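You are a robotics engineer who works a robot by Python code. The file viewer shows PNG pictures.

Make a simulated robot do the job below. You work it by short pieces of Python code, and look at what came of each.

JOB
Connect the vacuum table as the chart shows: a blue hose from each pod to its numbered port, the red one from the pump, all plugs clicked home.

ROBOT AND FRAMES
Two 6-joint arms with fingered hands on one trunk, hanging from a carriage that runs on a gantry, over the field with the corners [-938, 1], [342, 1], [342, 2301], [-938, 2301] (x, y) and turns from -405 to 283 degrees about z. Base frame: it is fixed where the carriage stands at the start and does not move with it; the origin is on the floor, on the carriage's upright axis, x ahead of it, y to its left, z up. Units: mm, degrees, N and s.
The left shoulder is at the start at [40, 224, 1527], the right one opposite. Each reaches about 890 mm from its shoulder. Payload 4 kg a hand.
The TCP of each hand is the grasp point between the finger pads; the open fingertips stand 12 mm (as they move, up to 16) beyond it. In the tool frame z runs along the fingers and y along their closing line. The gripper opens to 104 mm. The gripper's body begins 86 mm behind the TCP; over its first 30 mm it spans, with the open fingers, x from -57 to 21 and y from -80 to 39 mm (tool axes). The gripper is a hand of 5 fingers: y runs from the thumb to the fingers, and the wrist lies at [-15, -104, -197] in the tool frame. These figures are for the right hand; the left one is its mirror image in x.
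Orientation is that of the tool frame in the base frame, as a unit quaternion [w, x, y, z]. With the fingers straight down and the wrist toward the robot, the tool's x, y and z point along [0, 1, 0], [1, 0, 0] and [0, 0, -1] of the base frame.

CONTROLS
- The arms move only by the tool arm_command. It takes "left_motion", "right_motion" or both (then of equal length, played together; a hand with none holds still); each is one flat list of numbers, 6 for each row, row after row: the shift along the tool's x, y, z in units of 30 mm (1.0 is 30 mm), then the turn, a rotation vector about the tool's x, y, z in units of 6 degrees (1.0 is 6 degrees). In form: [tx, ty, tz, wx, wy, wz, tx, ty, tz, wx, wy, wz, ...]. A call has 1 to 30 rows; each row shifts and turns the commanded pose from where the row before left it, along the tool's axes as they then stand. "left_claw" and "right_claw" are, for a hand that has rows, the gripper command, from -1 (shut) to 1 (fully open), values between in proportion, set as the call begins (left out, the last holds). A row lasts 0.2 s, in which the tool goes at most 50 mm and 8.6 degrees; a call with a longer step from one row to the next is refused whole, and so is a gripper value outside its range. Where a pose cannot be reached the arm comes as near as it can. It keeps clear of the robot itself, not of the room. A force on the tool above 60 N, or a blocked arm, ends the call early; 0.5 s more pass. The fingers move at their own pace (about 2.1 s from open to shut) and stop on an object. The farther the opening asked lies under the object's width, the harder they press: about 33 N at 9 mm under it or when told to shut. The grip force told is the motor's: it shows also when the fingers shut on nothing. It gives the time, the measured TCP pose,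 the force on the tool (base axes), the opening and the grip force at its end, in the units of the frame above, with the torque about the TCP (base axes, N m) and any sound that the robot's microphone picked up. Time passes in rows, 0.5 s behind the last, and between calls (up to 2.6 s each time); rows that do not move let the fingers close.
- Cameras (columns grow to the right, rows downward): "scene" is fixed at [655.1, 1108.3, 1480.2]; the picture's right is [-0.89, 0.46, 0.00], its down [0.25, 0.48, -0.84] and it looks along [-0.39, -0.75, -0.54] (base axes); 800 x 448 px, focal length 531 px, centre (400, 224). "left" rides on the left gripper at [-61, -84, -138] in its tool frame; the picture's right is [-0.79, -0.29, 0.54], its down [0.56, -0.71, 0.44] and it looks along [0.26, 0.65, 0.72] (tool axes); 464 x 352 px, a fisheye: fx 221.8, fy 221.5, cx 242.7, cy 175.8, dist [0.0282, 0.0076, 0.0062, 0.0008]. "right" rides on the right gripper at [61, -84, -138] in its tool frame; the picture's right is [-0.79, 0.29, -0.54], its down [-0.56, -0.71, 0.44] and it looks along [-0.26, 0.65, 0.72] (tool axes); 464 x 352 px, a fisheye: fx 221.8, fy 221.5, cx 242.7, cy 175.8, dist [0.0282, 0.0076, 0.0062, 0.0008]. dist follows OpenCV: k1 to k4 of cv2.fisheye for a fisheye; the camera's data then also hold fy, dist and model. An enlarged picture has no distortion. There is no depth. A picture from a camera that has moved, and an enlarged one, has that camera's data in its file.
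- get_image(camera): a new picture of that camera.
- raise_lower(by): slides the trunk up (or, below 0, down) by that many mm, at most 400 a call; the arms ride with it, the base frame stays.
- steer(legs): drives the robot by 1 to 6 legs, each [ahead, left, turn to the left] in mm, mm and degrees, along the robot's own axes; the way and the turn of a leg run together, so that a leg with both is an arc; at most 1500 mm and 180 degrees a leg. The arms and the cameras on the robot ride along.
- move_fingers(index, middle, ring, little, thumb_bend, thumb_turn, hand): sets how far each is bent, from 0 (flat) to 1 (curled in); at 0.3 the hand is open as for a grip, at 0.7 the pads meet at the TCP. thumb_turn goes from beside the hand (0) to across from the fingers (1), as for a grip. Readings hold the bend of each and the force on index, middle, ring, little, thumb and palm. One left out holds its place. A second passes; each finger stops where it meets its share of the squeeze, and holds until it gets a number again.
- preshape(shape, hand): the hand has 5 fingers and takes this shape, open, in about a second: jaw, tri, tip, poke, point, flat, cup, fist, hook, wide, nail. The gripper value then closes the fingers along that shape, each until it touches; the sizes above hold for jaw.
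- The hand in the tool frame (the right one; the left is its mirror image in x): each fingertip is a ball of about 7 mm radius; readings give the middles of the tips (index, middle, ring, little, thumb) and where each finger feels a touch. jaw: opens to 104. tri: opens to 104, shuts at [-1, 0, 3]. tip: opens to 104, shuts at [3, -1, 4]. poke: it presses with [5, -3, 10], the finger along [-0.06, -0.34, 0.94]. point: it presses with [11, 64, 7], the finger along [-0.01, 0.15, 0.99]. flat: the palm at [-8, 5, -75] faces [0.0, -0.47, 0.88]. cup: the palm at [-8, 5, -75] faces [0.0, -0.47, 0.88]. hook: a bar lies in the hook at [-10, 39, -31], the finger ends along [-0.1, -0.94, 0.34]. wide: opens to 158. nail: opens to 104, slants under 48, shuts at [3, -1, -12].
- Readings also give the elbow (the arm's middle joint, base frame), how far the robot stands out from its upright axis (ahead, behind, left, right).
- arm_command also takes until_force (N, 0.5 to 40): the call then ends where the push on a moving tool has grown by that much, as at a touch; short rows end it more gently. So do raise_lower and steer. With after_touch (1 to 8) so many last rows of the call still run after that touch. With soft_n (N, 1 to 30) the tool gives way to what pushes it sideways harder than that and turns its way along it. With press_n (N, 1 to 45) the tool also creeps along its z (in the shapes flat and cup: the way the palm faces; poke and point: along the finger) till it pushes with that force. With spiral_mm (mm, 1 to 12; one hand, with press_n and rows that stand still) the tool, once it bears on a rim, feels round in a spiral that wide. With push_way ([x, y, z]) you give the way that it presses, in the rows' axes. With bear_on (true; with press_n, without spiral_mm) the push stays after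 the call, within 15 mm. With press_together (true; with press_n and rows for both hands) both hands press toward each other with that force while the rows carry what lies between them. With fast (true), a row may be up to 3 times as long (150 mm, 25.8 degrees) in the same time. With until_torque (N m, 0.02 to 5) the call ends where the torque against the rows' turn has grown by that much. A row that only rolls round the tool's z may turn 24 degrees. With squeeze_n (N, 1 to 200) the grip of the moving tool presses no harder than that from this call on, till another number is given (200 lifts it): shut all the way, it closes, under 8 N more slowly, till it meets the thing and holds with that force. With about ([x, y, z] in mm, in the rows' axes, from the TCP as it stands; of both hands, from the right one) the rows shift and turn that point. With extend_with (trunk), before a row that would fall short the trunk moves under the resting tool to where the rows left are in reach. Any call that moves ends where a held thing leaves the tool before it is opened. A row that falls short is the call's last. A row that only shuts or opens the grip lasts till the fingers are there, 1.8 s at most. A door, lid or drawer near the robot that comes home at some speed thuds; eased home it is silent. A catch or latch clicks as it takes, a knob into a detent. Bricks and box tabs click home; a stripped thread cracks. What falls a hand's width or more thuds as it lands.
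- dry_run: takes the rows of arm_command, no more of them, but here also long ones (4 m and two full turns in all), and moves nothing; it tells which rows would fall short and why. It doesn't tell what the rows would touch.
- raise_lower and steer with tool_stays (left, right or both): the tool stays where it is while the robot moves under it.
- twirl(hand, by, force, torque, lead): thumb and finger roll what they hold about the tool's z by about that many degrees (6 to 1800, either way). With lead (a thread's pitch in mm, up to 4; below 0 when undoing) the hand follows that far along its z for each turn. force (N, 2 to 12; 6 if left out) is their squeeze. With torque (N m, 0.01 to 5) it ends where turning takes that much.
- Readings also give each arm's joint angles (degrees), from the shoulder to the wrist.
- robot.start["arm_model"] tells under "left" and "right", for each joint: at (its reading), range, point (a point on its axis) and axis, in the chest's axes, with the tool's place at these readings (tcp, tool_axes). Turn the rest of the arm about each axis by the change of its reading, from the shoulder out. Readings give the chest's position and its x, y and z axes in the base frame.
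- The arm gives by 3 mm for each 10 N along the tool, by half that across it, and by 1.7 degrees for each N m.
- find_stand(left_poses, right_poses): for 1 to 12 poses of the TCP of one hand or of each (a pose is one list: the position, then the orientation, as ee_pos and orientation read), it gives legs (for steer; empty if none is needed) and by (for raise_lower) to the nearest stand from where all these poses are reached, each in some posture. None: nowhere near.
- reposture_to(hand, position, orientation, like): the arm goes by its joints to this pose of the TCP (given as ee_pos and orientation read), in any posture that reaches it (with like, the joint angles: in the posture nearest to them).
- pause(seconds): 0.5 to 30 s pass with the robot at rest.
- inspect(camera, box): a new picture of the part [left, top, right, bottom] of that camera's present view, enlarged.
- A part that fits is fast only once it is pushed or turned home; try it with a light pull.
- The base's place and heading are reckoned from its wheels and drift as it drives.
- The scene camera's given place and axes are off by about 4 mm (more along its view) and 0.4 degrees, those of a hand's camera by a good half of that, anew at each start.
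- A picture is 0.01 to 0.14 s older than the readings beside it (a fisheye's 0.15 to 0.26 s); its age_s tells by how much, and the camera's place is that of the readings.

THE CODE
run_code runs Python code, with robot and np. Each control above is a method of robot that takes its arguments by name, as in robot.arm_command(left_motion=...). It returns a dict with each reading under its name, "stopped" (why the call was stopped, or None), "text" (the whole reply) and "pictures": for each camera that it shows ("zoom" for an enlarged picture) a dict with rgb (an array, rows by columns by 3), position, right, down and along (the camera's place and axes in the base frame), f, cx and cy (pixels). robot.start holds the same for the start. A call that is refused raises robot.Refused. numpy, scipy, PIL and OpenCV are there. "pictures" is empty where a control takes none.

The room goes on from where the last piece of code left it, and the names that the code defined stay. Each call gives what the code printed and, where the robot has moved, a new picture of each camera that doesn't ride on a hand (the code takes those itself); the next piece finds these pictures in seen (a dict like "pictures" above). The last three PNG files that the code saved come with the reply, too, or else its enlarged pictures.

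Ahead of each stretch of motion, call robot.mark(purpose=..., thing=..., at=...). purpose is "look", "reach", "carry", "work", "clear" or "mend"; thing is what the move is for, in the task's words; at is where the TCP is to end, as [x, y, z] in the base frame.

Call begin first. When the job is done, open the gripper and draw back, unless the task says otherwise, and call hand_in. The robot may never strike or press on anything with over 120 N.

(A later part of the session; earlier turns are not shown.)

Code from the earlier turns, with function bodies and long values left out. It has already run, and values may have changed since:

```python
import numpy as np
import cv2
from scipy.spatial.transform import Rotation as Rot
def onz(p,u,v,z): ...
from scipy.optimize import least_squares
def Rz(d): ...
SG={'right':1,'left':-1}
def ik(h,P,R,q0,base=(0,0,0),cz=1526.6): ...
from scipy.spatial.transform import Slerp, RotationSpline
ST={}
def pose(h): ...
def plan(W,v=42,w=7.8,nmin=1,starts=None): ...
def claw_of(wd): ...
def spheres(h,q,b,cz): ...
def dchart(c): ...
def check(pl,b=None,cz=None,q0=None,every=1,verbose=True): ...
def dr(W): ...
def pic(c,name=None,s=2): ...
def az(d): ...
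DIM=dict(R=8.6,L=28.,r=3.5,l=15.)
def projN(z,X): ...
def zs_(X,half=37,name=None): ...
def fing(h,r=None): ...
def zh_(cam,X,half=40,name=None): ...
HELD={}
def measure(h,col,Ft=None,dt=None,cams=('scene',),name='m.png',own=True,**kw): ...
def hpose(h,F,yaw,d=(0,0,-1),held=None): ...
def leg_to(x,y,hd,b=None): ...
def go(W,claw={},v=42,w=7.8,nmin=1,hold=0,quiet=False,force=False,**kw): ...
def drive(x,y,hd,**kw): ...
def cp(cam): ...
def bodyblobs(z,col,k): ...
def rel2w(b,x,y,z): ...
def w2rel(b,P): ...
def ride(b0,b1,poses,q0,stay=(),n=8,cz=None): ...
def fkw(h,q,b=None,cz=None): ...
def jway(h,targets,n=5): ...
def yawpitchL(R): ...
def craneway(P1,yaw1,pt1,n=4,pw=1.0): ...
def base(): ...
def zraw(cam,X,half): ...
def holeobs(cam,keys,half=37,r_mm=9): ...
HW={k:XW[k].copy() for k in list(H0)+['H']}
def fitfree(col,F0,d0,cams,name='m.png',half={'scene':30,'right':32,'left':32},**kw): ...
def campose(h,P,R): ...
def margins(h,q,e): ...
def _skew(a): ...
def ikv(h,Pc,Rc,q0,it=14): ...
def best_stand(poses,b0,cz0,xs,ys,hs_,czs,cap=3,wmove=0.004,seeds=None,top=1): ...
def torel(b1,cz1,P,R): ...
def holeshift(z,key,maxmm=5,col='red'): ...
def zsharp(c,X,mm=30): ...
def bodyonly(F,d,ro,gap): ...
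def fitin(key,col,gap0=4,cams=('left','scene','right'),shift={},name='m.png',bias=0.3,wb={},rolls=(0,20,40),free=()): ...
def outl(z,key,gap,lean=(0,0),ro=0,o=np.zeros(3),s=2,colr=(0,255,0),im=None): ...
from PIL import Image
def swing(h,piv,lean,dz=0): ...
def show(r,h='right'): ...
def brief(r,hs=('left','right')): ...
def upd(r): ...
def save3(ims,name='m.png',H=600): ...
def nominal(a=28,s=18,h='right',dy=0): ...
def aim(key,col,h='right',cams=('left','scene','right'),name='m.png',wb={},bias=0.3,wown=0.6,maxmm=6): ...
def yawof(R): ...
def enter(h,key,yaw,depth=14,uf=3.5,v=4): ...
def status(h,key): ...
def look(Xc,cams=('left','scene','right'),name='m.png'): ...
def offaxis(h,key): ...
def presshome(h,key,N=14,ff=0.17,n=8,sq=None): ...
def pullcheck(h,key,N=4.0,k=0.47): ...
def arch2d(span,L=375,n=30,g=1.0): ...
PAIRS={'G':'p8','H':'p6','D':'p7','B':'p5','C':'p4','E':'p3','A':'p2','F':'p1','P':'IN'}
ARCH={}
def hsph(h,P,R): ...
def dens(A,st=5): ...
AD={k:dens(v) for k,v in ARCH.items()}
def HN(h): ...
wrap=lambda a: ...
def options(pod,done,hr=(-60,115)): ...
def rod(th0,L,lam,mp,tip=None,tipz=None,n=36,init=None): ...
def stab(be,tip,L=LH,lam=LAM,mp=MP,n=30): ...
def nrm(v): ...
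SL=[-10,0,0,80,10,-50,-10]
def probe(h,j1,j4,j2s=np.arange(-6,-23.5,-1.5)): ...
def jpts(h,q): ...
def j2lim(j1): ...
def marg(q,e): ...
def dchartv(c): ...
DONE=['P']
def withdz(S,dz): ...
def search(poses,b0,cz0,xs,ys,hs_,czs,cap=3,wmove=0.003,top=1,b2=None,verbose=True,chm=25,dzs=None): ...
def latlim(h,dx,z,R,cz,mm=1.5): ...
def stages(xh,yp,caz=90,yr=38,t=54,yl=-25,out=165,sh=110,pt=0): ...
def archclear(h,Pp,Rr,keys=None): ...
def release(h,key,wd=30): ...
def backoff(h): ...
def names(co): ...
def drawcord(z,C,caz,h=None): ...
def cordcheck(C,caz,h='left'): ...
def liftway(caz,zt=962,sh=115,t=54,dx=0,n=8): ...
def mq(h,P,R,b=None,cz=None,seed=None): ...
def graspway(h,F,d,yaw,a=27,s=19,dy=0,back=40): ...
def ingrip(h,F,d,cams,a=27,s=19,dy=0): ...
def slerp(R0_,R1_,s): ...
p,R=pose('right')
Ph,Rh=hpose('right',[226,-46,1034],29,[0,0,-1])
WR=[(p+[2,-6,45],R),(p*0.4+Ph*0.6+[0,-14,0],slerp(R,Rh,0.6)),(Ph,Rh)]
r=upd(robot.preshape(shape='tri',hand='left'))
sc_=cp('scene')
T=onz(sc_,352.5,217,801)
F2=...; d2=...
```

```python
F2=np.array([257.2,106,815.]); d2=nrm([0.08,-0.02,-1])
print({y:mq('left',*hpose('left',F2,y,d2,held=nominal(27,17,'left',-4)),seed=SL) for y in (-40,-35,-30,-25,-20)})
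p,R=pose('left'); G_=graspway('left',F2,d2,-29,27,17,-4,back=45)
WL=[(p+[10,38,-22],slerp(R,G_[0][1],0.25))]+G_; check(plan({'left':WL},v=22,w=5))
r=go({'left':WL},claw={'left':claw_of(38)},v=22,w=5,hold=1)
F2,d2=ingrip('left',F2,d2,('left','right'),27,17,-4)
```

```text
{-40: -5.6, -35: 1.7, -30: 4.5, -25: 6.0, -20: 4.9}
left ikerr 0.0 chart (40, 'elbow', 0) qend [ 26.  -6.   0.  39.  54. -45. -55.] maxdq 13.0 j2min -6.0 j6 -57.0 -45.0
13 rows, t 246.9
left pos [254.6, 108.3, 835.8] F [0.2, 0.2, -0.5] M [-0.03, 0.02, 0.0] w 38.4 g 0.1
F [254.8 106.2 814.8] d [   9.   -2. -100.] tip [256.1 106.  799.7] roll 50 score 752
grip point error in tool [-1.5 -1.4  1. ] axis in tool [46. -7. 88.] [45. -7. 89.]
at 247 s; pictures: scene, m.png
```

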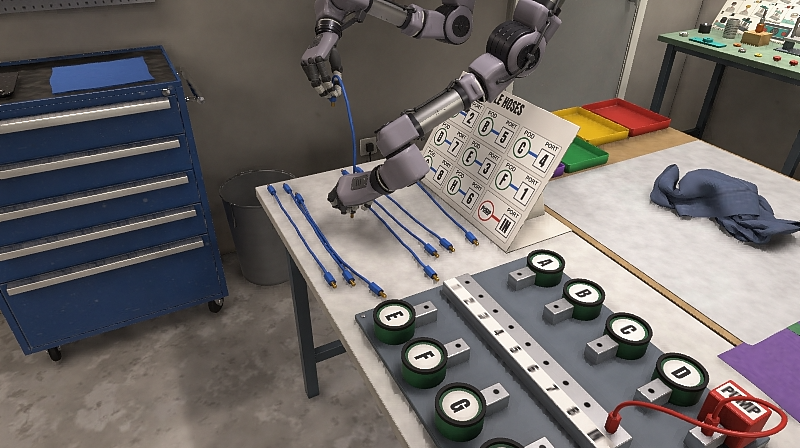

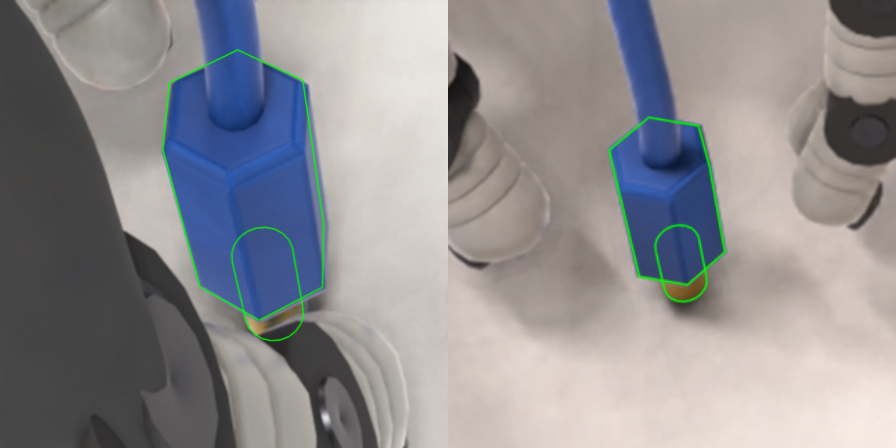

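```python
r=upd(robot.arm_command(left_motion=[0.]*6*2,left_claw=-1,squeeze_n=12)); brief(r,['left']); fing('left',r)
HELD['left']=(*nominal(26,19,'left',-4),0)
F,d=measure('left','blue',cams=('right','scene'),bias=0.3)
```

```text
left pos [255.0, 108.5, 836.0] F [-0.3, 0.0, -0.2] M [-0.01, -0.03, 0.01] w 6.8 g 11.9
left bend [0.7, 0.69, 0.97, 0.98, 0.64, 1.0] ff [4.9, 6.2, 0.0, 0.0, 10.7, 0.0] tips [-6.0, 4.2, 3.9] [0.3, -13.8, 2.0] touch [[-2.9, 2.6, 2.2], [9.2, 3.8, 4.2], None, None, [1.4, -8.9, 1.3]]
left F [255.5 109.8 814. ] d [ 14. -11. -98.] tip [257.6 108.2 799.1] | tool F [10.7 -3.6 18.9] d [41.  2. 91.] a=24.3 roll -2 score 325
at 249 s; pictures: scene, m.png
```

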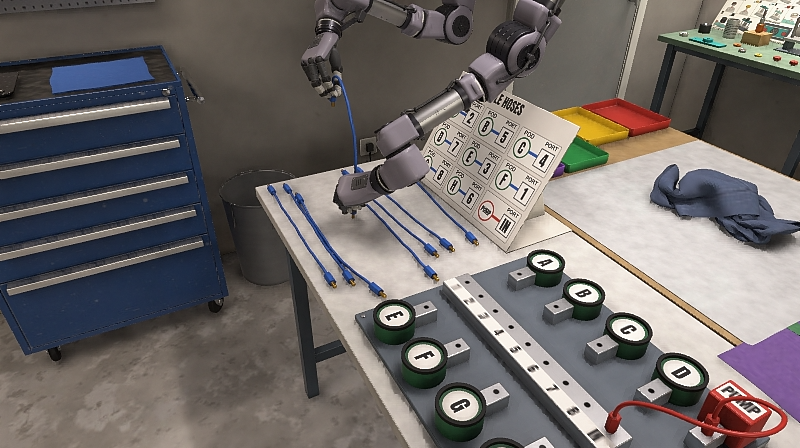

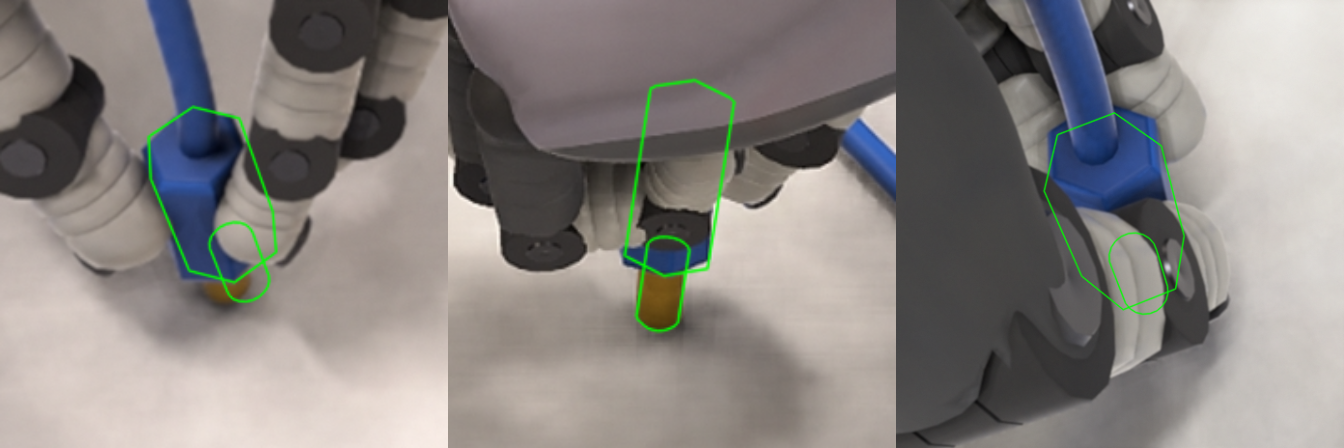

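```python
Xr=np.array([110,900,920.])
zs=zs_(Xr,62); zr=zh_('right',Xr,34); Image.fromarray(zs['rgb']).save('s.png'); Image.fromarray(cv2.resize(zr['rgb'],None,fx=1.6,fy=1.6)).save('r.png')
```

```text
at 249 s; pictures: s.png, r.png
```

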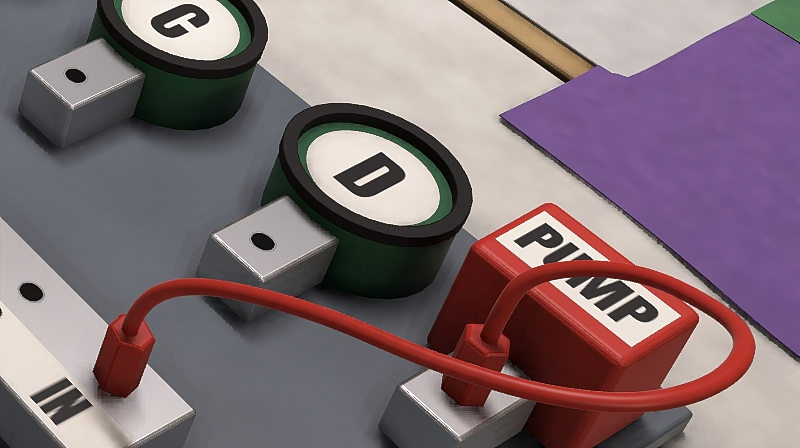

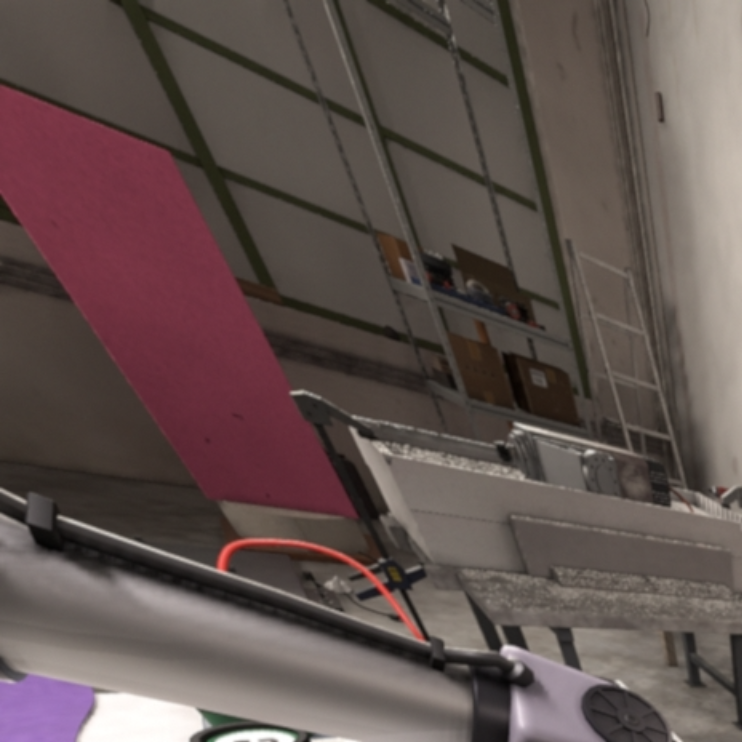

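```python
from scipy.spatial import cKDTree
def fitcurve(k,obs,L=378,n=26,init=None,wlen=1.0,wb=60):
    """obs: list of (picture, pixel list, full); full=True: the list covers the whole hose"""
    a_,b_=HW[k]+[0,0,30],HW[PAIRS[k]]+[0,0,30]; A0=ARCH[k][1:-1] if init is None else init
    s=np.r_[0,np.cumsum(np.linalg.norm(np.diff(A0,axis=0),axis=1))]; X0=np.stack([np.interp(np.linspace(0,s[-1],n+1),s,A0[:,j]) for j in range(3)],1); ds=L/n
    O=[(z,dens(np.c_[np.array(px,float),np.zeros(len(px))],6)[:,:2],full) for z,px,full in obs]
    def f(x):
        X=np.r_[[a_],x.reshape(-1,3),[b_]]; Xe=np.r_[[a_-[0,0,ds]],X,[b_-[0,0,ds]]]
        o=[(np.linalg.norm(np.diff(X,axis=0),axis=1)-ds)*3*wlen,(np.diff(Xe,2,axis=0)/ds*np.sqrt(wb)).ravel()]
        Xd=(X[:-1,None]+(X[1:]-X[:-1])[:,None]*np.linspace(0,1,8,endpoint=False)[None,:,None]).reshape(-1,3)
        for z,px,full in O:
            uv=projN(z,Xd); sc=((Xd.mean(0)-z['position'])@z['along'])/z['f']; o.append(cKDTree(uv).query(px)[0]*sc*0.5)
            if full: o.append(cKDTree(px).query(uv[::8])[0]*sc*0.7)
        return np.concatenate(o)
    s=least_squares(f,X0[1:-1].ravel(),max_nfev=80,diff_step=1e-4); X=np.r_[[a_],s.x.reshape(-1,3),[b_]]; print('cost',round(s.cost)); return X
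SPX=[(490,340),(505,305),(535,275),(580,265),(640,275),(700,298),(738,330),(742,360),(715,390),(650,402),(570,398),(480,375),(400,345),(320,313),(250,293),(190,286),(150,297),(130,325)]
RPX=[(u/1.6,v/1.6) for u,v in [(223,568),(226,550),(245,541),(285,545),(330,554),(365,570),(395,600),(420,638)]]
i0=ARCH['P'][1:-1].copy(); hgt=i0[:,2]-870; i0[:,2]=870+hgt*0.7; i0[:,1]+=hgt*0.65; i0[:,0]-=hgt*0.1
X=fitcurve('P',[(zs,SPX,True),(zr,RPX,False)],init=i0); print(X.round().astype(int).tolist())
```

```text
cost 223
[[60, 901, 870], [66, 914, 870], [62, 928, 873], [55, 940, 878], [48, 950, 885], [42, 958, 896], [39, 963, 909], [41, 964, 923], [47, 962, 936], [56, 959, 948], [66, 955, 956], [77, 948, 963], [88, 939, 966], [100, 931, 967], [114, 926, 966], [129, 927, 963], [142, 930, 957], [154, 930, 950], [160, 918, 945], [164, 904, 941], [167, 890, 936], [169, 877, 929], [171, 864, 921], [172, 853, 911], [174, 844, 899], [175, 838, 885], [175, 836, 870]]
at 249 s; pictures: none, as the robot has not moved
```

```python
A_=X.copy(); AD['P']=dens(np.r_[[HW['P']+[0,0,15]],A_,[HW['IN']+[0,0,15]]])
HELD['left']=(np.array([10.7,-4,19.5]),nrm([0.41,-0.02,0.91]),0.)
def insposes(kl,yl,kr,yr,up=45):
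    return [(h,*hpose(h,HW[k]+[0,0,dz],y,held=hd)) for h,k,y in (('left',kl,yl),('right',kr,yr)) for dz,hd in ((0,HELD[h]),(up,HELD[h]),(0,nominal(13,20,h,-8)))]
for yl,yr in ((30,80),(40,90),(30,100),(50,100)):
    print(yl,yr); g=search(insposes('p8',yl,'G',yr),base(),1500,np.arange(-120,200,20),np.arange(250,560,20),np.arange(40,90,5),[1490,1530,1570],cap=4,wmove=0.001,verbose=False)
    print('   red clearance',archclear('left',*[[v] for v in hpose('left',HW['p8'],yl)]))
```

```text
30 80
stand [-100.  290.   55. 1490.] margins [3.2 5.4 2.1 2.7 9.  2.3] chart 148 arch 101
   red clearance (-15, 'P', 0)
40 90
stand [ -20.  250.   65. 1490.] margins [1.8 4.9 1.7 6.  8.8 1.9] chart 131 arch 117
   red clearance (-7, 'P', 0)
30 100
stand [  40.  350.   65. 1570.] margins [3.2 4.1 3.1 3.5 8.1 2.6] chart 204 arch 93
   red clearance (-15, 'P', 0)
50 100
stand [ 100.  310.   75. 1570.] margins [1.7 2.2 0.7 6.5 7.3 1. ] chart 200 arch 128
   red clearance (-2, 'P', 0)
at 249 s; pictures: none, as the robot has not moved
```

```python
g=search(insposes('p8',40,'G',95),base(),1500,np.arange(-60,120,10),np.arange(250,420,10),np.arange(58,76,3),[1492,1530,1560],cap=4,wmove=0.0005,top=3)
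def carrycheck(g,kl,yl,kr,yr,up=60,offl=(0,0,0),offr=(0,0,0)):
    b=base(); b1=tuple(g[:3]); cz1=g[3]
    A={'left':torel(b1,cz1,*hpose('left',HW[kl]+[0,0,up]+offl,yl)),'right':torel(b1,cz1,*hpose('right',HW[kr]+[0,0,up]+offr,yr))}
    print('carry poses now',A['left'][0],A['right'][0]); return A
A=carrycheck(g,'p8',40,'G',95)
```

```text
stand [ -20.  250.   64. 1492.] margins [2.4 5.5 2.3 2.1 8.9 2.9] chart 131 arch 117
    left [ 35  -7  30  42 -42 -39]
    left [ 27  -9  53  32 -53 -27]
    left [ 23 -11  50  28 -37 -37]
    right [ 34  -2  28  63 -51 -58]
    right [ 24  -3  55  52 -60 -41]
    right [ 19  -9  56  32 -45 -44]
stand [ -10.  250.   64. 1492.] margins [3.6 6.  2.7 3.3 8.6 1.7] chart 126 arch 118
stand [   0.  250.   67. 1492.] margins [1.8 4.8 1.7 6.1 9.2 2.4] chart 133 arch 116
carry poses now [305.  117.8 921.9] [272.9  -4.1 923.1]
at 249 s; pictures: none, as the robot has not moved
```

```python
b=base(); b1=(-15,250,64); g=np.r_[b1,ST['chest position'][2]]
A=carrycheck(g,'p8',40,'G',95,up=62,offl=(0,-12,0),offr=(0,-12,0))
p,R=pose('left')
W={'left':[(p+[3,6,35],R),A['left']],'right':[A['right']]}; q=check(plan(W,v=24,w=5)); print(dr(W))
_=ride(b,b1,A,q,n=14)
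```

```text
carry poses now [292.1 117.  924.1] [259.9  -4.8 925.3]
left ikerr 0.0 chart (73, 'elbow', 4) qend [ 22.  -9.   0.  62.  29. -58. -24.] maxdq 6.0 j2min -9.0 j6 -58.0 -45.0
right ikerr 0.0 chart (115, 'fore', 0) qend [ 19.  -4.   0.  65.  49. -63. -36.] maxdq 7.0 j2min -6.0 j6 -84.0 -63.0
arms (76, 'index', 'index', 8)
(4, ['every row is in reach'])
{'left': {'e': 0, 'ch': 91, 'j2': -9}, 'right': {'e': 0, 'ch': 89, 'j2': -4}, 'arms': 76} {'left': array([ 22.,  -9.,   0.,  62.,  29., -58., -24.]), 'right': array([ 19.,  -4.,   0.,  65.,  49., -63., -36.])}
at 249 s; pictures: scene
```

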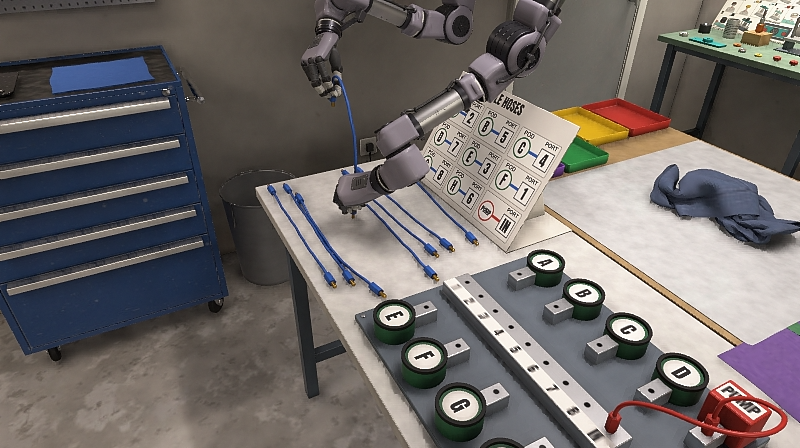

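```python
def arcpath(b0,b1,n=14):
    lg=leg_to(*b1,b=b0); out=[]
    for s in np.linspace(0,1,n+1):
        t=np.radians(lg[2])*s; d=np.array(lg[:2])*s
        if abs(t)>1e-4: d=np.array([[np.sin(t),-(1-np.cos(t))],[1-np.cos(t),np.sin(t)]])/t@d
        out.append(np.r_[np.array(b0[:2])+Rz(b0[2])[:2,:2]@d,b0[2]+lg[2]*s])
    return out
def ride2(b0,b1,poses,q0,cz=None,n=16):
    cz=cz or ST['chest position'][2]; bs=arcpath(b0,b1,n); res={}
    for h,(P,R) in poses.items():
        q,e,_=ik(h,P,R,q0[h],b0,cz); ch=999; ar=(999,); pts=[]
        for bb in bs:
            sp=spheres(h,q,bb,cz); ch=min(ch,min(dchart(c)-r for c,r,t in sp)); Pw,Rw=rel2w(bb,*w2rel(b0,P)),Rz(bb[2]-b0[2])@R
            ar=min(ar,archclear(h,[Pw],[Rw])[:2]+('hand',)); AP=np.concatenate([AD[k] for k in DONE])
            ar=min(ar,(round(min(np.linalg.norm(AP-c,axis=1).min()-r for c,r,t in sp if t in('fore','wrist','elbow'))),'','arm')); pts.append(Pw[:2].round().astype(int).tolist())
        print(h,'chart',round(ch),'arches',ar,'path',pts[::4])
    print('base min y',round(min(x[1] for x in bs)),'max x',round(max(x[0] for x in bs)))
ride2(b,b1,A,q)
robot.mark(purpose='carry',thing='blue hose to pod G and port 8',at=[float(x) for x in hpose('left',HW['p8']+[0,0,27],40)[0]])
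r=go(W,v=22,w=5); fing('left',r); fing('right',r)
r=drive(*b1)
a=pic('left','l.png'); a=pic('right','r.png')
```

```text
left chart 91 arches (33, 'P', 'hand') path [[292, 117], [336, 288], [331, 465], [277, 633], [179, 780]]
right chart 115 arches (152, 'P', 'hand') path [[260, -5], [339, 162], [368, 344], [346, 528], [275, 698]]
base min y 59 max x -15
9 rows, t 251.1
left pos [291.5, 115.7, 924.5] F [0.2, 0.6, -0.6] M [-0.03, 0.01, 0.03] w 4.7 g 11.7
right pos [258.5, -5.3, 926.7] F [-0.2, -0.9, 0.1] M [0.01, -0.06, 0.01] w 4.6 g 12.0
left bend [0.7, 0.69, 1.0, 1.0, 0.65, 1.0] ff [5.4, 6.9, 0.0, 0.0, 11.0, 0.0] tips [-6.0, 4.2, 3.9] [-0.2, -13.4, 3.4] touch [[-2.8, 1.0, 3.0], [8.8, 3.8, 4.3], None, None, [1.9, -9.2, 2.8]]
right bend [0.7, 0.67, 1.0, 1.0, 0.67, 1.0] ff [5.3, 7.3, 0.0, 0.0, 10.6, 0.0] tips [5.7, 4.9, 4.1] [-0.6, -10.4, 3.1] touch [[2.2, 1.9, 2.0], [-8.8, 7.5, 4.6], None, None, [-0.8, -5.8, 3.5]]
left pos [178.0, 781.4, 924.3] F [-0.4, 0.5, -0.8] M [0.03, -0.05, 0.01] w 5.3 g 11.5
right pos [271.2, 700.6, 926.1] F [0.7, 0.2, 0.3] M [0.0, 0.01, 0.0] w 5.9 g 11.9
t 254.6 base [-16.3, 250.9, 64.3] [-14.3, 251.6, 1490.9]
at 255 s; pictures: scene, l.png, r.png
```

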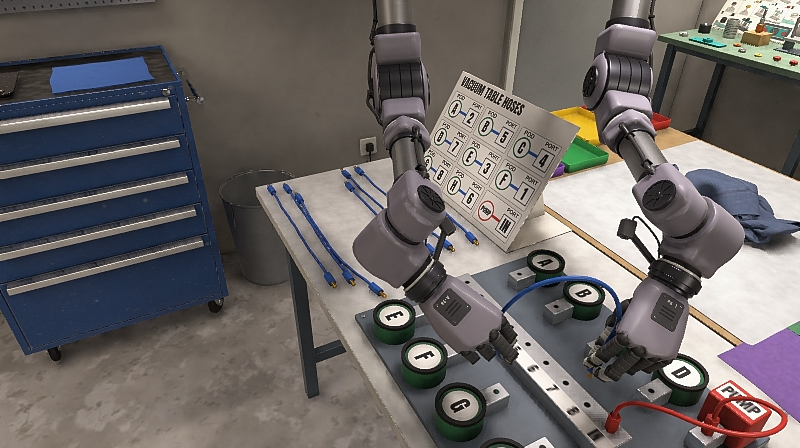

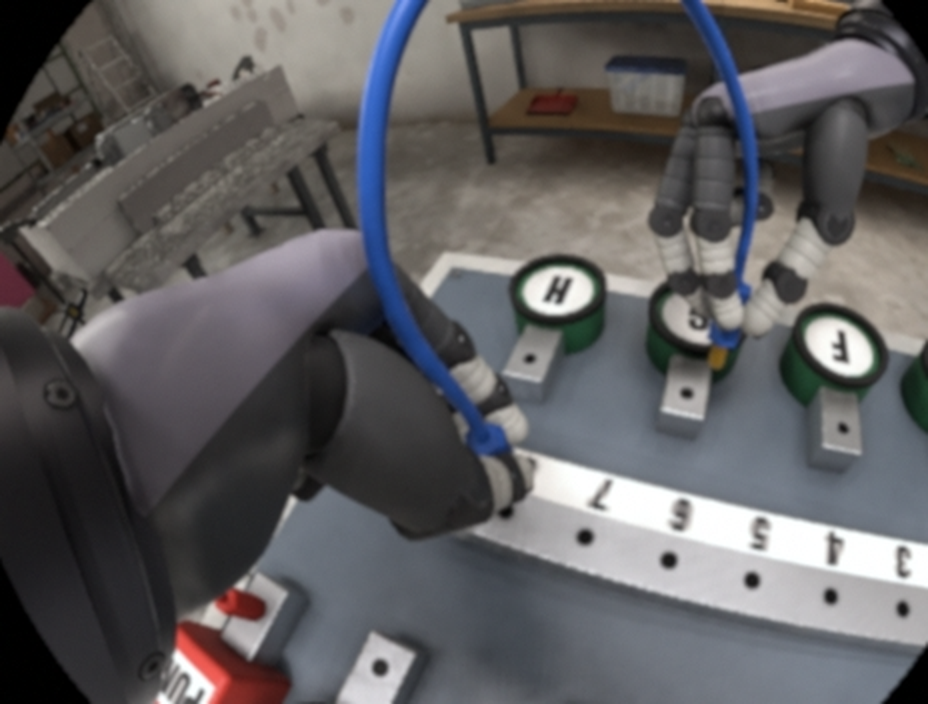

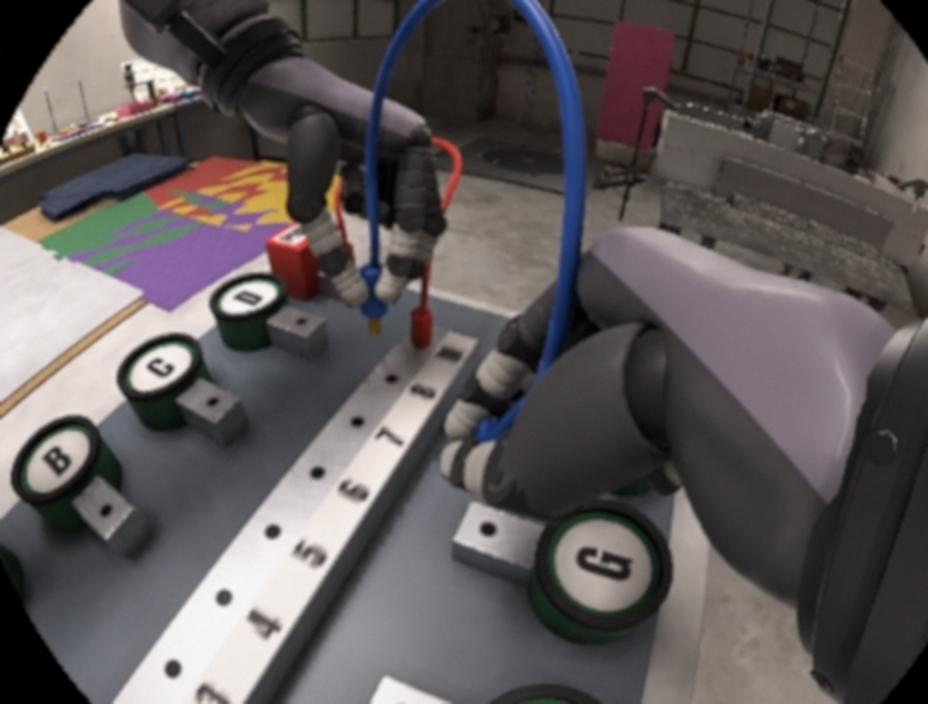

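```python
HELD['right']=(*nominal(12,20,'right',-5),0)
F,d=measure('right','blue',cams=('left','scene'),bias=0.3,name='a.png',wp=4)
F,d=measure('left','blue',cams=('right','scene'),bias=0.3,name='m.png',wp=4)
```

```text
right F [269.1 702.5 903.7] d [-33.   1. -94.] tip [264.2 702.6 889.4] | tool F [-10.3  -1.1  20. ] d [-22. -10.  97.] a=12.9 roll 4 score 177
left F [171.9 780.9 900.9] d [  -2.   -8. -100.] tip [171.6 779.7 885.8] | tool F [12.8 -5.5 19.8] d [36. -9. 93.] a=21.5 roll 28 score 669
at 255 s; pictures: a.png, m.png
```

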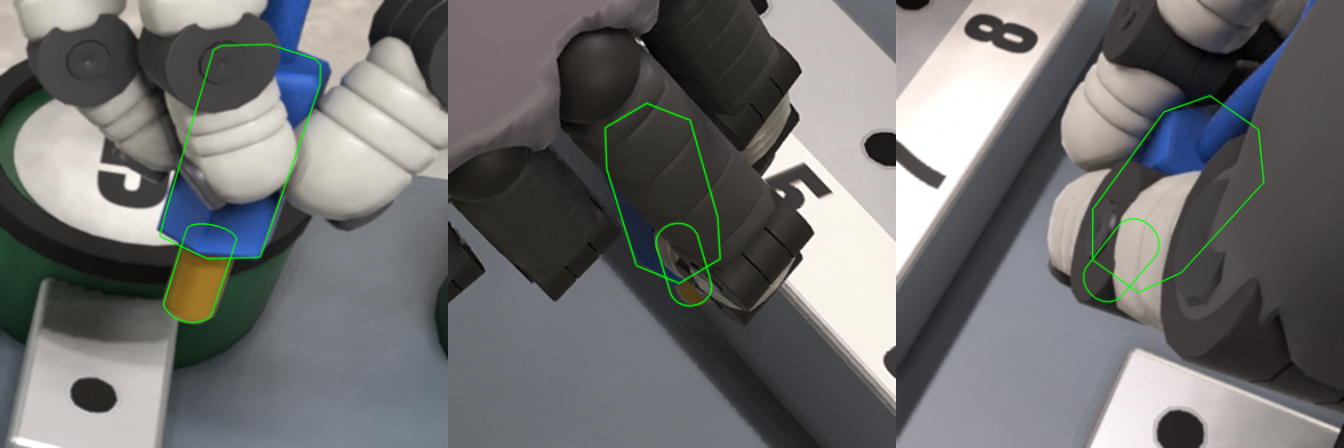

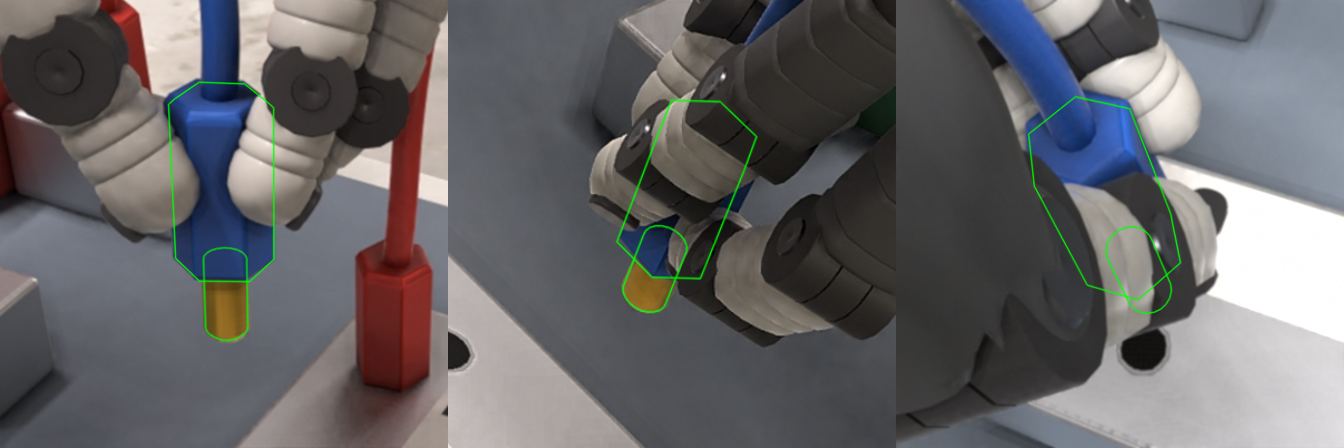

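```python
HELD['right']=(np.array([-9.5,-1,20.5]),nrm([-0.19,-0.10,0.97]),0.)
W={'left':[hpose('left',HW['p8']+[0,0,DIM['l']+9],40)],'right':[hpose('right',HW['G']+[0,0,DIM['l']+7],95)]}; check(plan(W,v=14,w=4))
r=go(W,v=14,w=4,hold=1); fing('right',r)
F,d=aim('G','blue','right',name='m.png')
```

```text
left ikerr 0.0 chart (128, 'elbow', 0) qend [ 24.  -9.   0.  52.  34. -48. -33.] maxdq 2.0 j2min -10.0 j6 -58.0 -48.0
right ikerr 0.0 chart (246, 'wrist', 7) qend [ 16. -12.   0.  65.  23. -49. -38.] maxdq 5.0 j2min -12.0 j6 -64.0 -49.0
arms (63, 'index', 'index', 7)
8 rows, t 257.1
left pos [179.5, 791.7, 886.9] F [-1.0, 0.3, -0.2] M [0.02, 0.0, 0.02] w 5.3 g 12.0
right pos [273.0, 709.2, 888.5] F [0.5, 0.1, -0.4] M [-0.01, -0.02, 0.0] w 3.3 g 11.7
right bend [0.71, 0.67, 1.0, 1.0, 0.68, 1.0] ff [4.6, 10.6, 0.0, 0.0, 10.8, 0.0] tips [6.0, 3.6, 3.4] [0.8, -9.4, 3.3] touch [[1.5, 4.7, 1.0], [-8.0, 7.2, 4.1], None, None, [-1.3, -4.4, 2.8]]
  left hole shift -0.1 -0.9 q 0.18 unused
  scene hole shift 0.0 0.1 q 1.00
  right hole shift -0.4 0.7 q 0.80
tip-hole [-2.6  0.3 12.4] d [  -7.    3. -100.] | tool F [-10.3  -0.5  19.3] a=9.5 dy -4 score 130
at 257 s; pictures: scene, m.png
```

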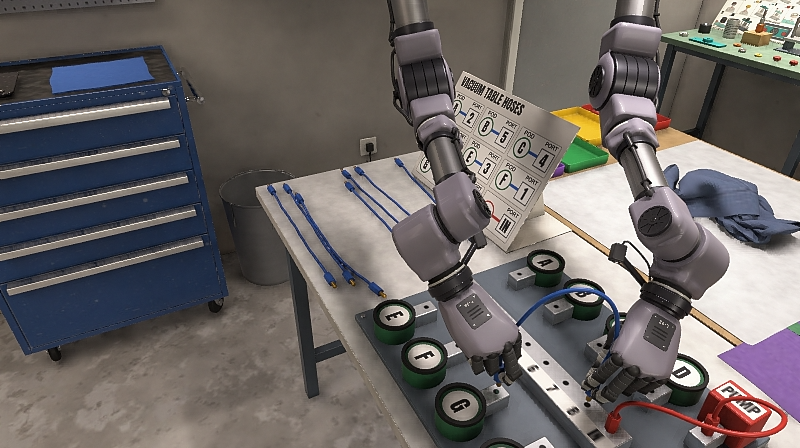

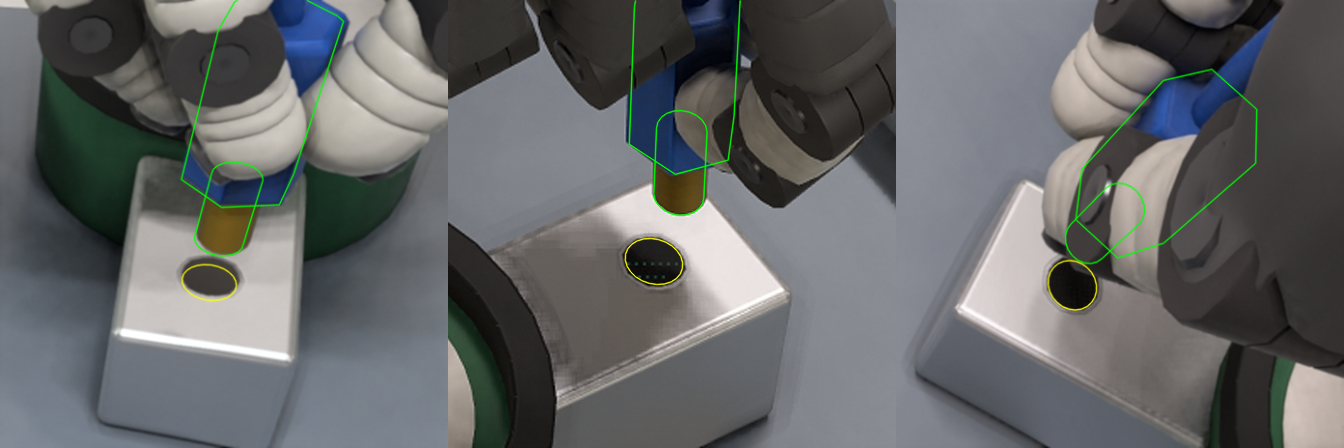

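```python
print(W['right'][0][0],ST['right_joint angles'])
for y in (95,100,105,110): print(y,[mq('right',*hpose('right',HW['G']+[0,0,dz],y)) for dz in (20,0)])
```

```text
[274.6 709.9 884. ] [15.9, -11.0, 0.0, 65.6, 25.8, -51.4, -37.6]
95 [-1.4, -0.4]
100 [-0.0, 0.9]
105 [1.3, 2.4]
110 [2.7, 3.9]
at 257 s; pictures: none, as the robot has not moved
```

```python
robot.mark(purpose='work',thing='blue hose plug into pod G',at=[float(x) for x in hpose('right',HW['G'],108)[0]])
P1,R1=hpose('right',HW['G']+[0,0,DIM['l']+4],108)
r=go({'right':[(P1,R1)]},v=8,w=5,quiet=True); fing('right',r)
F,d=aim('G','blue','right',name='m.png')
```

```text
right bend [0.71, 0.67, 1.0, 1.0, 0.67, 1.0] ff [4.3, 11.6, 0.1, 0.0, 11.7, 0.0] tips [6.0, 3.6, 3.4] [-0.1, -9.9, 1.6] touch [[1.6, 2.7, 1.4], [-8.3, 7.0, 3.6], None, None, [-2.2, -6.3, 2.7]]
  left hole shift 0.7 -0.8 q 0.46
  scene hole shift 0.1 0.4 q 0.67
  right hole shift 0.1 1.7 q 0.43 unused
tip-hole [1.1 0.2 2.7] d [   3.    2. -100.] | tool F [-10.8  -0.2  19.9] a=11.2 dy -3 score 219
at 258 s; pictures: scene, m.png
```

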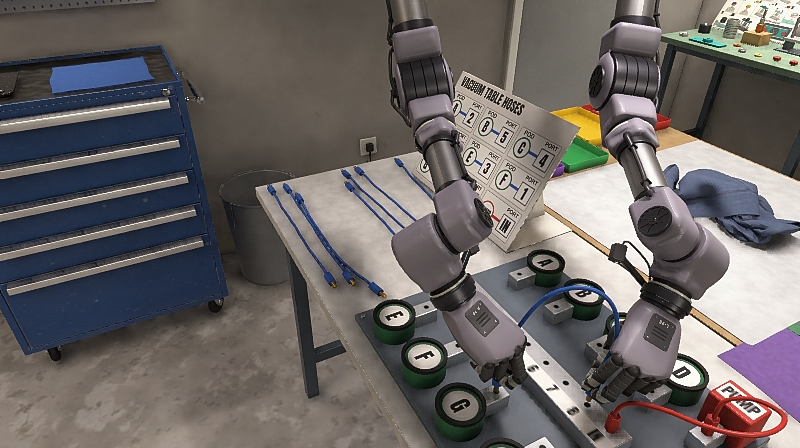

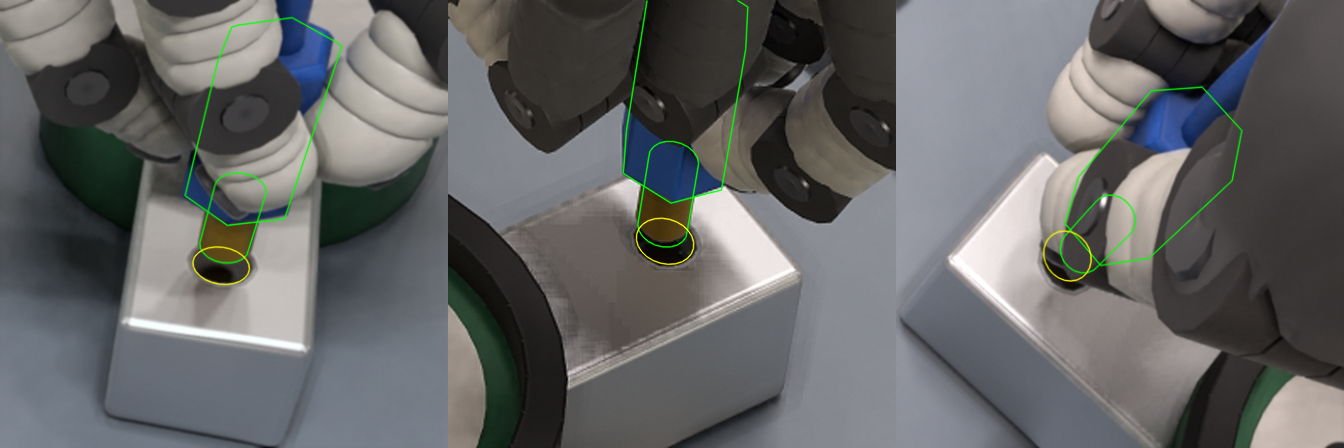

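```python
r=enter('right','G',108,depth=10); fing('right',r); look(HW['G']+[0,0,12])
```

```text
5 rows, t 260.1
STOPPED: stopped in row 5 (right hand): the force on the tool changed by as much as was asked; the commanded pose now lies on the row's line, as far along as the tool got
right pos [274.8, 708.9, 870.8] F [0.2, 0.6, -3.0] M [0.03, 0.04, 0.0] w 4.3 g 12.2
t 260.1 {'ee_pos': [274.8, 708.9, 870.8], 'contact_force': [0.2, 0.6, -3.0], 'moment': [0.03, 0.04, 0.0], 'gripper_width': 4.3, 'grasp_force': 12.2, 'finger forces': [3.8, 11.8, 0.0, 0.1, 11.1, 0.0]} | heard: None
  rigid model: gap 9.3 axis at hole [1.  0.4] d [   0.   -0. -100.] moment at hole [ 2.  3. -0.] Ncm
right bend [0.71, 0.67, 1.0, 1.0, 0.67, 1.0] ff [3.8, 11.8, 0.0, 0.1, 11.1, 0.0] tips [6.0, 3.6, 3.4] [-0.1, -9.9, 1.6] touch [[0.2, 2.9, 0.4], [-9.1, 8.3, 4.2], None, None, [-2.3, -5.9, 1.6]]
at 261 s; pictures: scene, m.png
```

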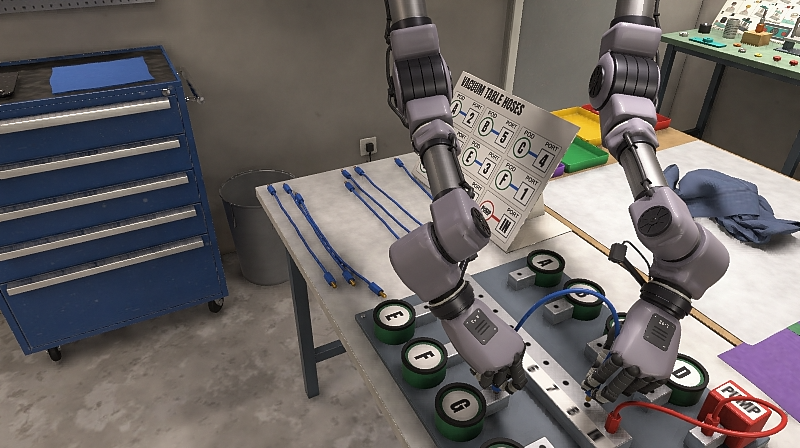

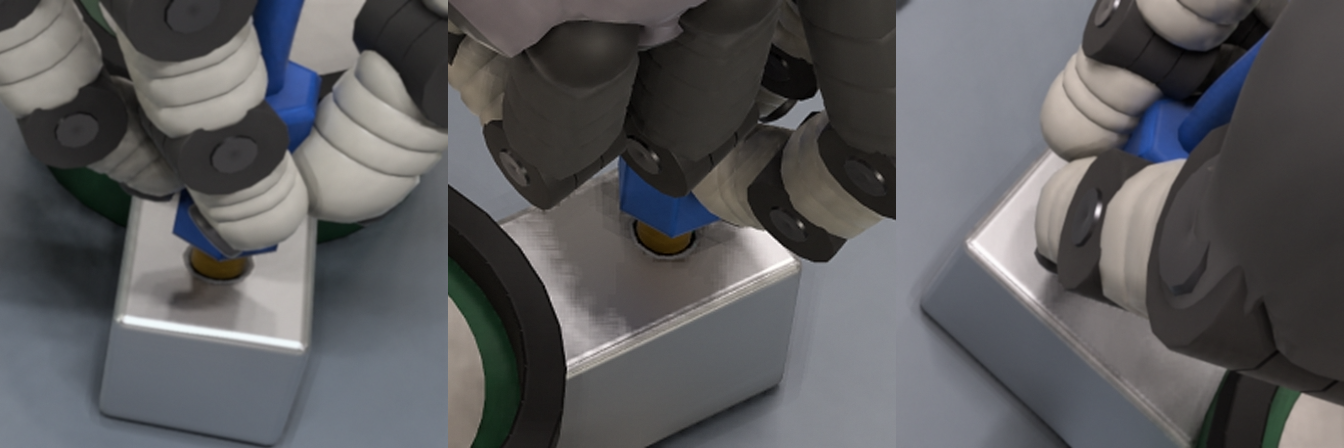

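```python
r=presshome('right','G',N=22,ff=0.17,n=8,sq=22); fing('right',r); look(HW['G']+[0,0,12])
```

```text
** heard snap at 265.6
t 265.6 {'ee_pos': [272.2, 707.3, 856.1], 'contact_force': [0.1, -3.7, 20.4], 'mean force': [0.33, -2.81, 16.68], 'moment': [0.04, -0.1, 0.01], 'gripper_width': 4.8, 'grasp_force': 22.3, 'finger forces': [10.9, 16.9, 0.0, 0.0, 25.8, 0.0]} | heard: snap
  rigid model: gap -5.4 axis at hole [-1.6 -1.1] d [   0.    0. -100.] moment at hole [3. 6. 4.] Ncm
right bend [0.72, 0.68, 1.0, 1.0, 0.67, 1.0] ff [10.9, 16.9, 0.0, 0.0, 25.8, 0.0] tips [5.2, -0.6, 1.9] [1.4, -9.3, 1.7] touch [[2.2, 1.5, -2.2], [-8.3, 7.9, 2.8], None, None, [0.5, -4.9, 2.0]]
at 266 s; pictures: scene, m.png
```

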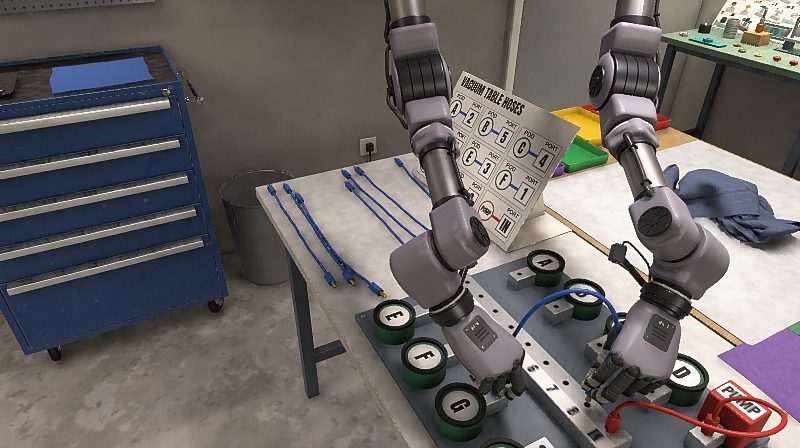

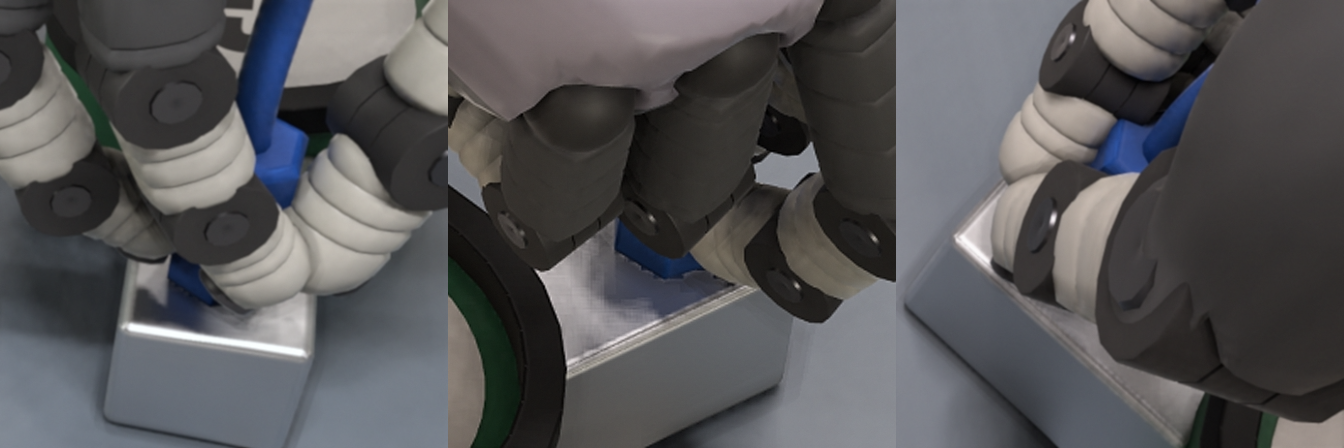

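```python
r=pullcheck('right','G'); fing('left',r)
F,d=aim('p8','blue','left',name='m.png')
```

```text
t 267.0 {'ee_pos': [274.6, 708.5, 859.3], 'contact_force': [2.5, 2.7, -5.0], 'mean force': [1.34, 2.22, -5.19], 'moment': [0.1, -0.03, -0.03], 'gripper_width': 3.1, 'grasp_force': 21.8, 'finger forces': [0.1, 17.0, 0.0, 0.0, 18.9, 0.1]} | heard: None
  rose 3.2
left bend [0.71, 0.7, 1.0, 1.0, 0.64, 1.0] ff [5.2, 7.4, 0.1, 0.0, 10.1, 0.1] tips [-6.4, 3.1, 3.8] [0.3, -14.8, 3.1] touch [[-2.8, -0.4, 3.3], [8.9, 3.3, 3.6], None, None, [1.0, -10.3, 1.5]]
  left hole shift 2.4 -0.3 q 0.55 unused
  scene hole shift 0.1 -0.0 q 0.98
  right hole shift -1.1 0.6 q 1.00
tip-hole [ 2.3  0.4 11.2] d [   9.   -0. -100.] | tool F [10.8 -4.4 18.8] a=18.2 dy -1 score 731
at 267 s; pictures: scene, m.png
```

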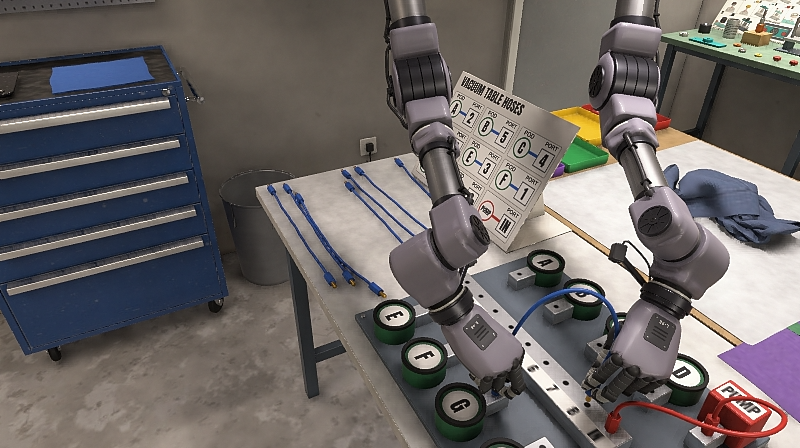

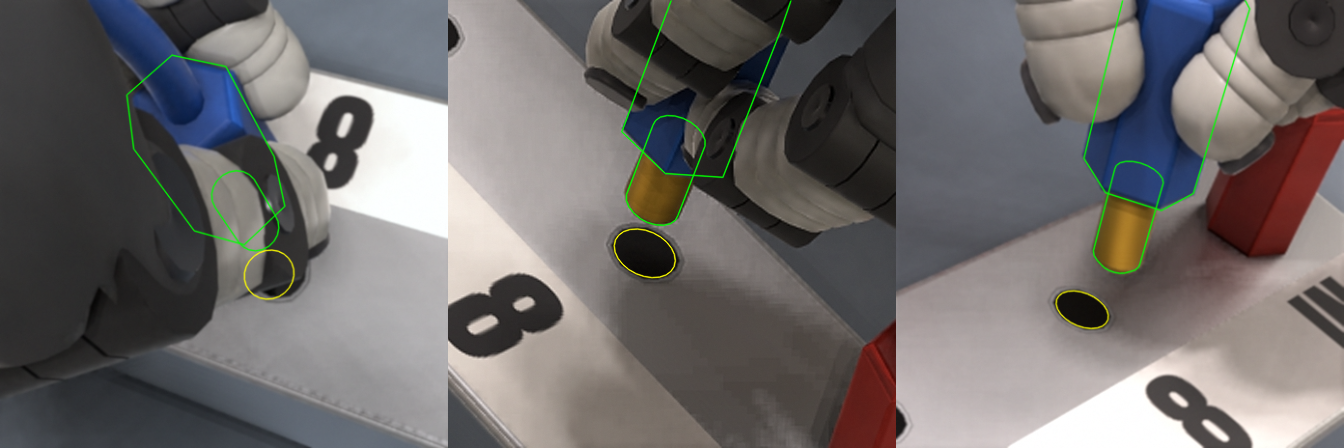

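```python
def bestyaw(h,key,y0,need=1.5,span=25):
    for dy in np.arange(0,span+1,3):
        y=y0+SG[h]*dy; m=[mq(h,*hpose(h,HW[key]+[0,0,dz]-az(base()[2])*b_,y)) for dz,b_ in ((20,0),(-8,5))]
        if min(m)>=need: break
    print('yaw',y,'margins',m); return float(y)
yl=bestyaw('left','p8',40)
robot.mark(purpose='work',thing='blue hose plug into port 8',at=[float(x) for x in hpose('left',HW['p8'],yl)[0]])
r=enter('left','p8',yl,depth=10); fing('left',r); look(HW['p8']+[0,0,12])
```

```text
yaw 40 margins [3.1, 4.7]
8 rows, t 269.1
STOPPED: stopped in row 8 (left hand): the force on the tool changed by as much as was asked; the commanded pose now lies on the row's line, as far along as the tool got
left pos [180.8, 790.4, 870.9] F [-0.7, 0.7, -3.9] M [0.01, -0.02, -0.02] w 5.3 g 12.2
t 269.1 {'ee_pos': [180.8, 790.4, 870.9], 'contact_force': [-0.7, 0.7, -3.9], 'moment': [0.01, -0.02, -0.02], 'gripper_width': 5.3, 'grasp_force': 12.2, 'finger forces': [4.7, 7.2, 0.1, 0.0, 9.9, 0.0]} | heard: None
  rigid model: gap 9.8 axis at hole [-0.7 -0.1] d [  -0.    0. -100.] moment at hole [-1. -2. -2.] Ncm
left bend [0.71, 0.7, 1.0, 1.0, 0.64, 1.0] ff [4.7, 7.2, 0.1, 0.0, 9.9, 0.0] tips [-6.4, 3.1, 3.8] [0.3, -14.8, 3.1] touch [[-2.6, 0.4, 2.7], [8.8, 3.4, 3.8], None, None, [1.6, -9.9, 1.7]]
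at 269 s; pictures: scene, m.png
```

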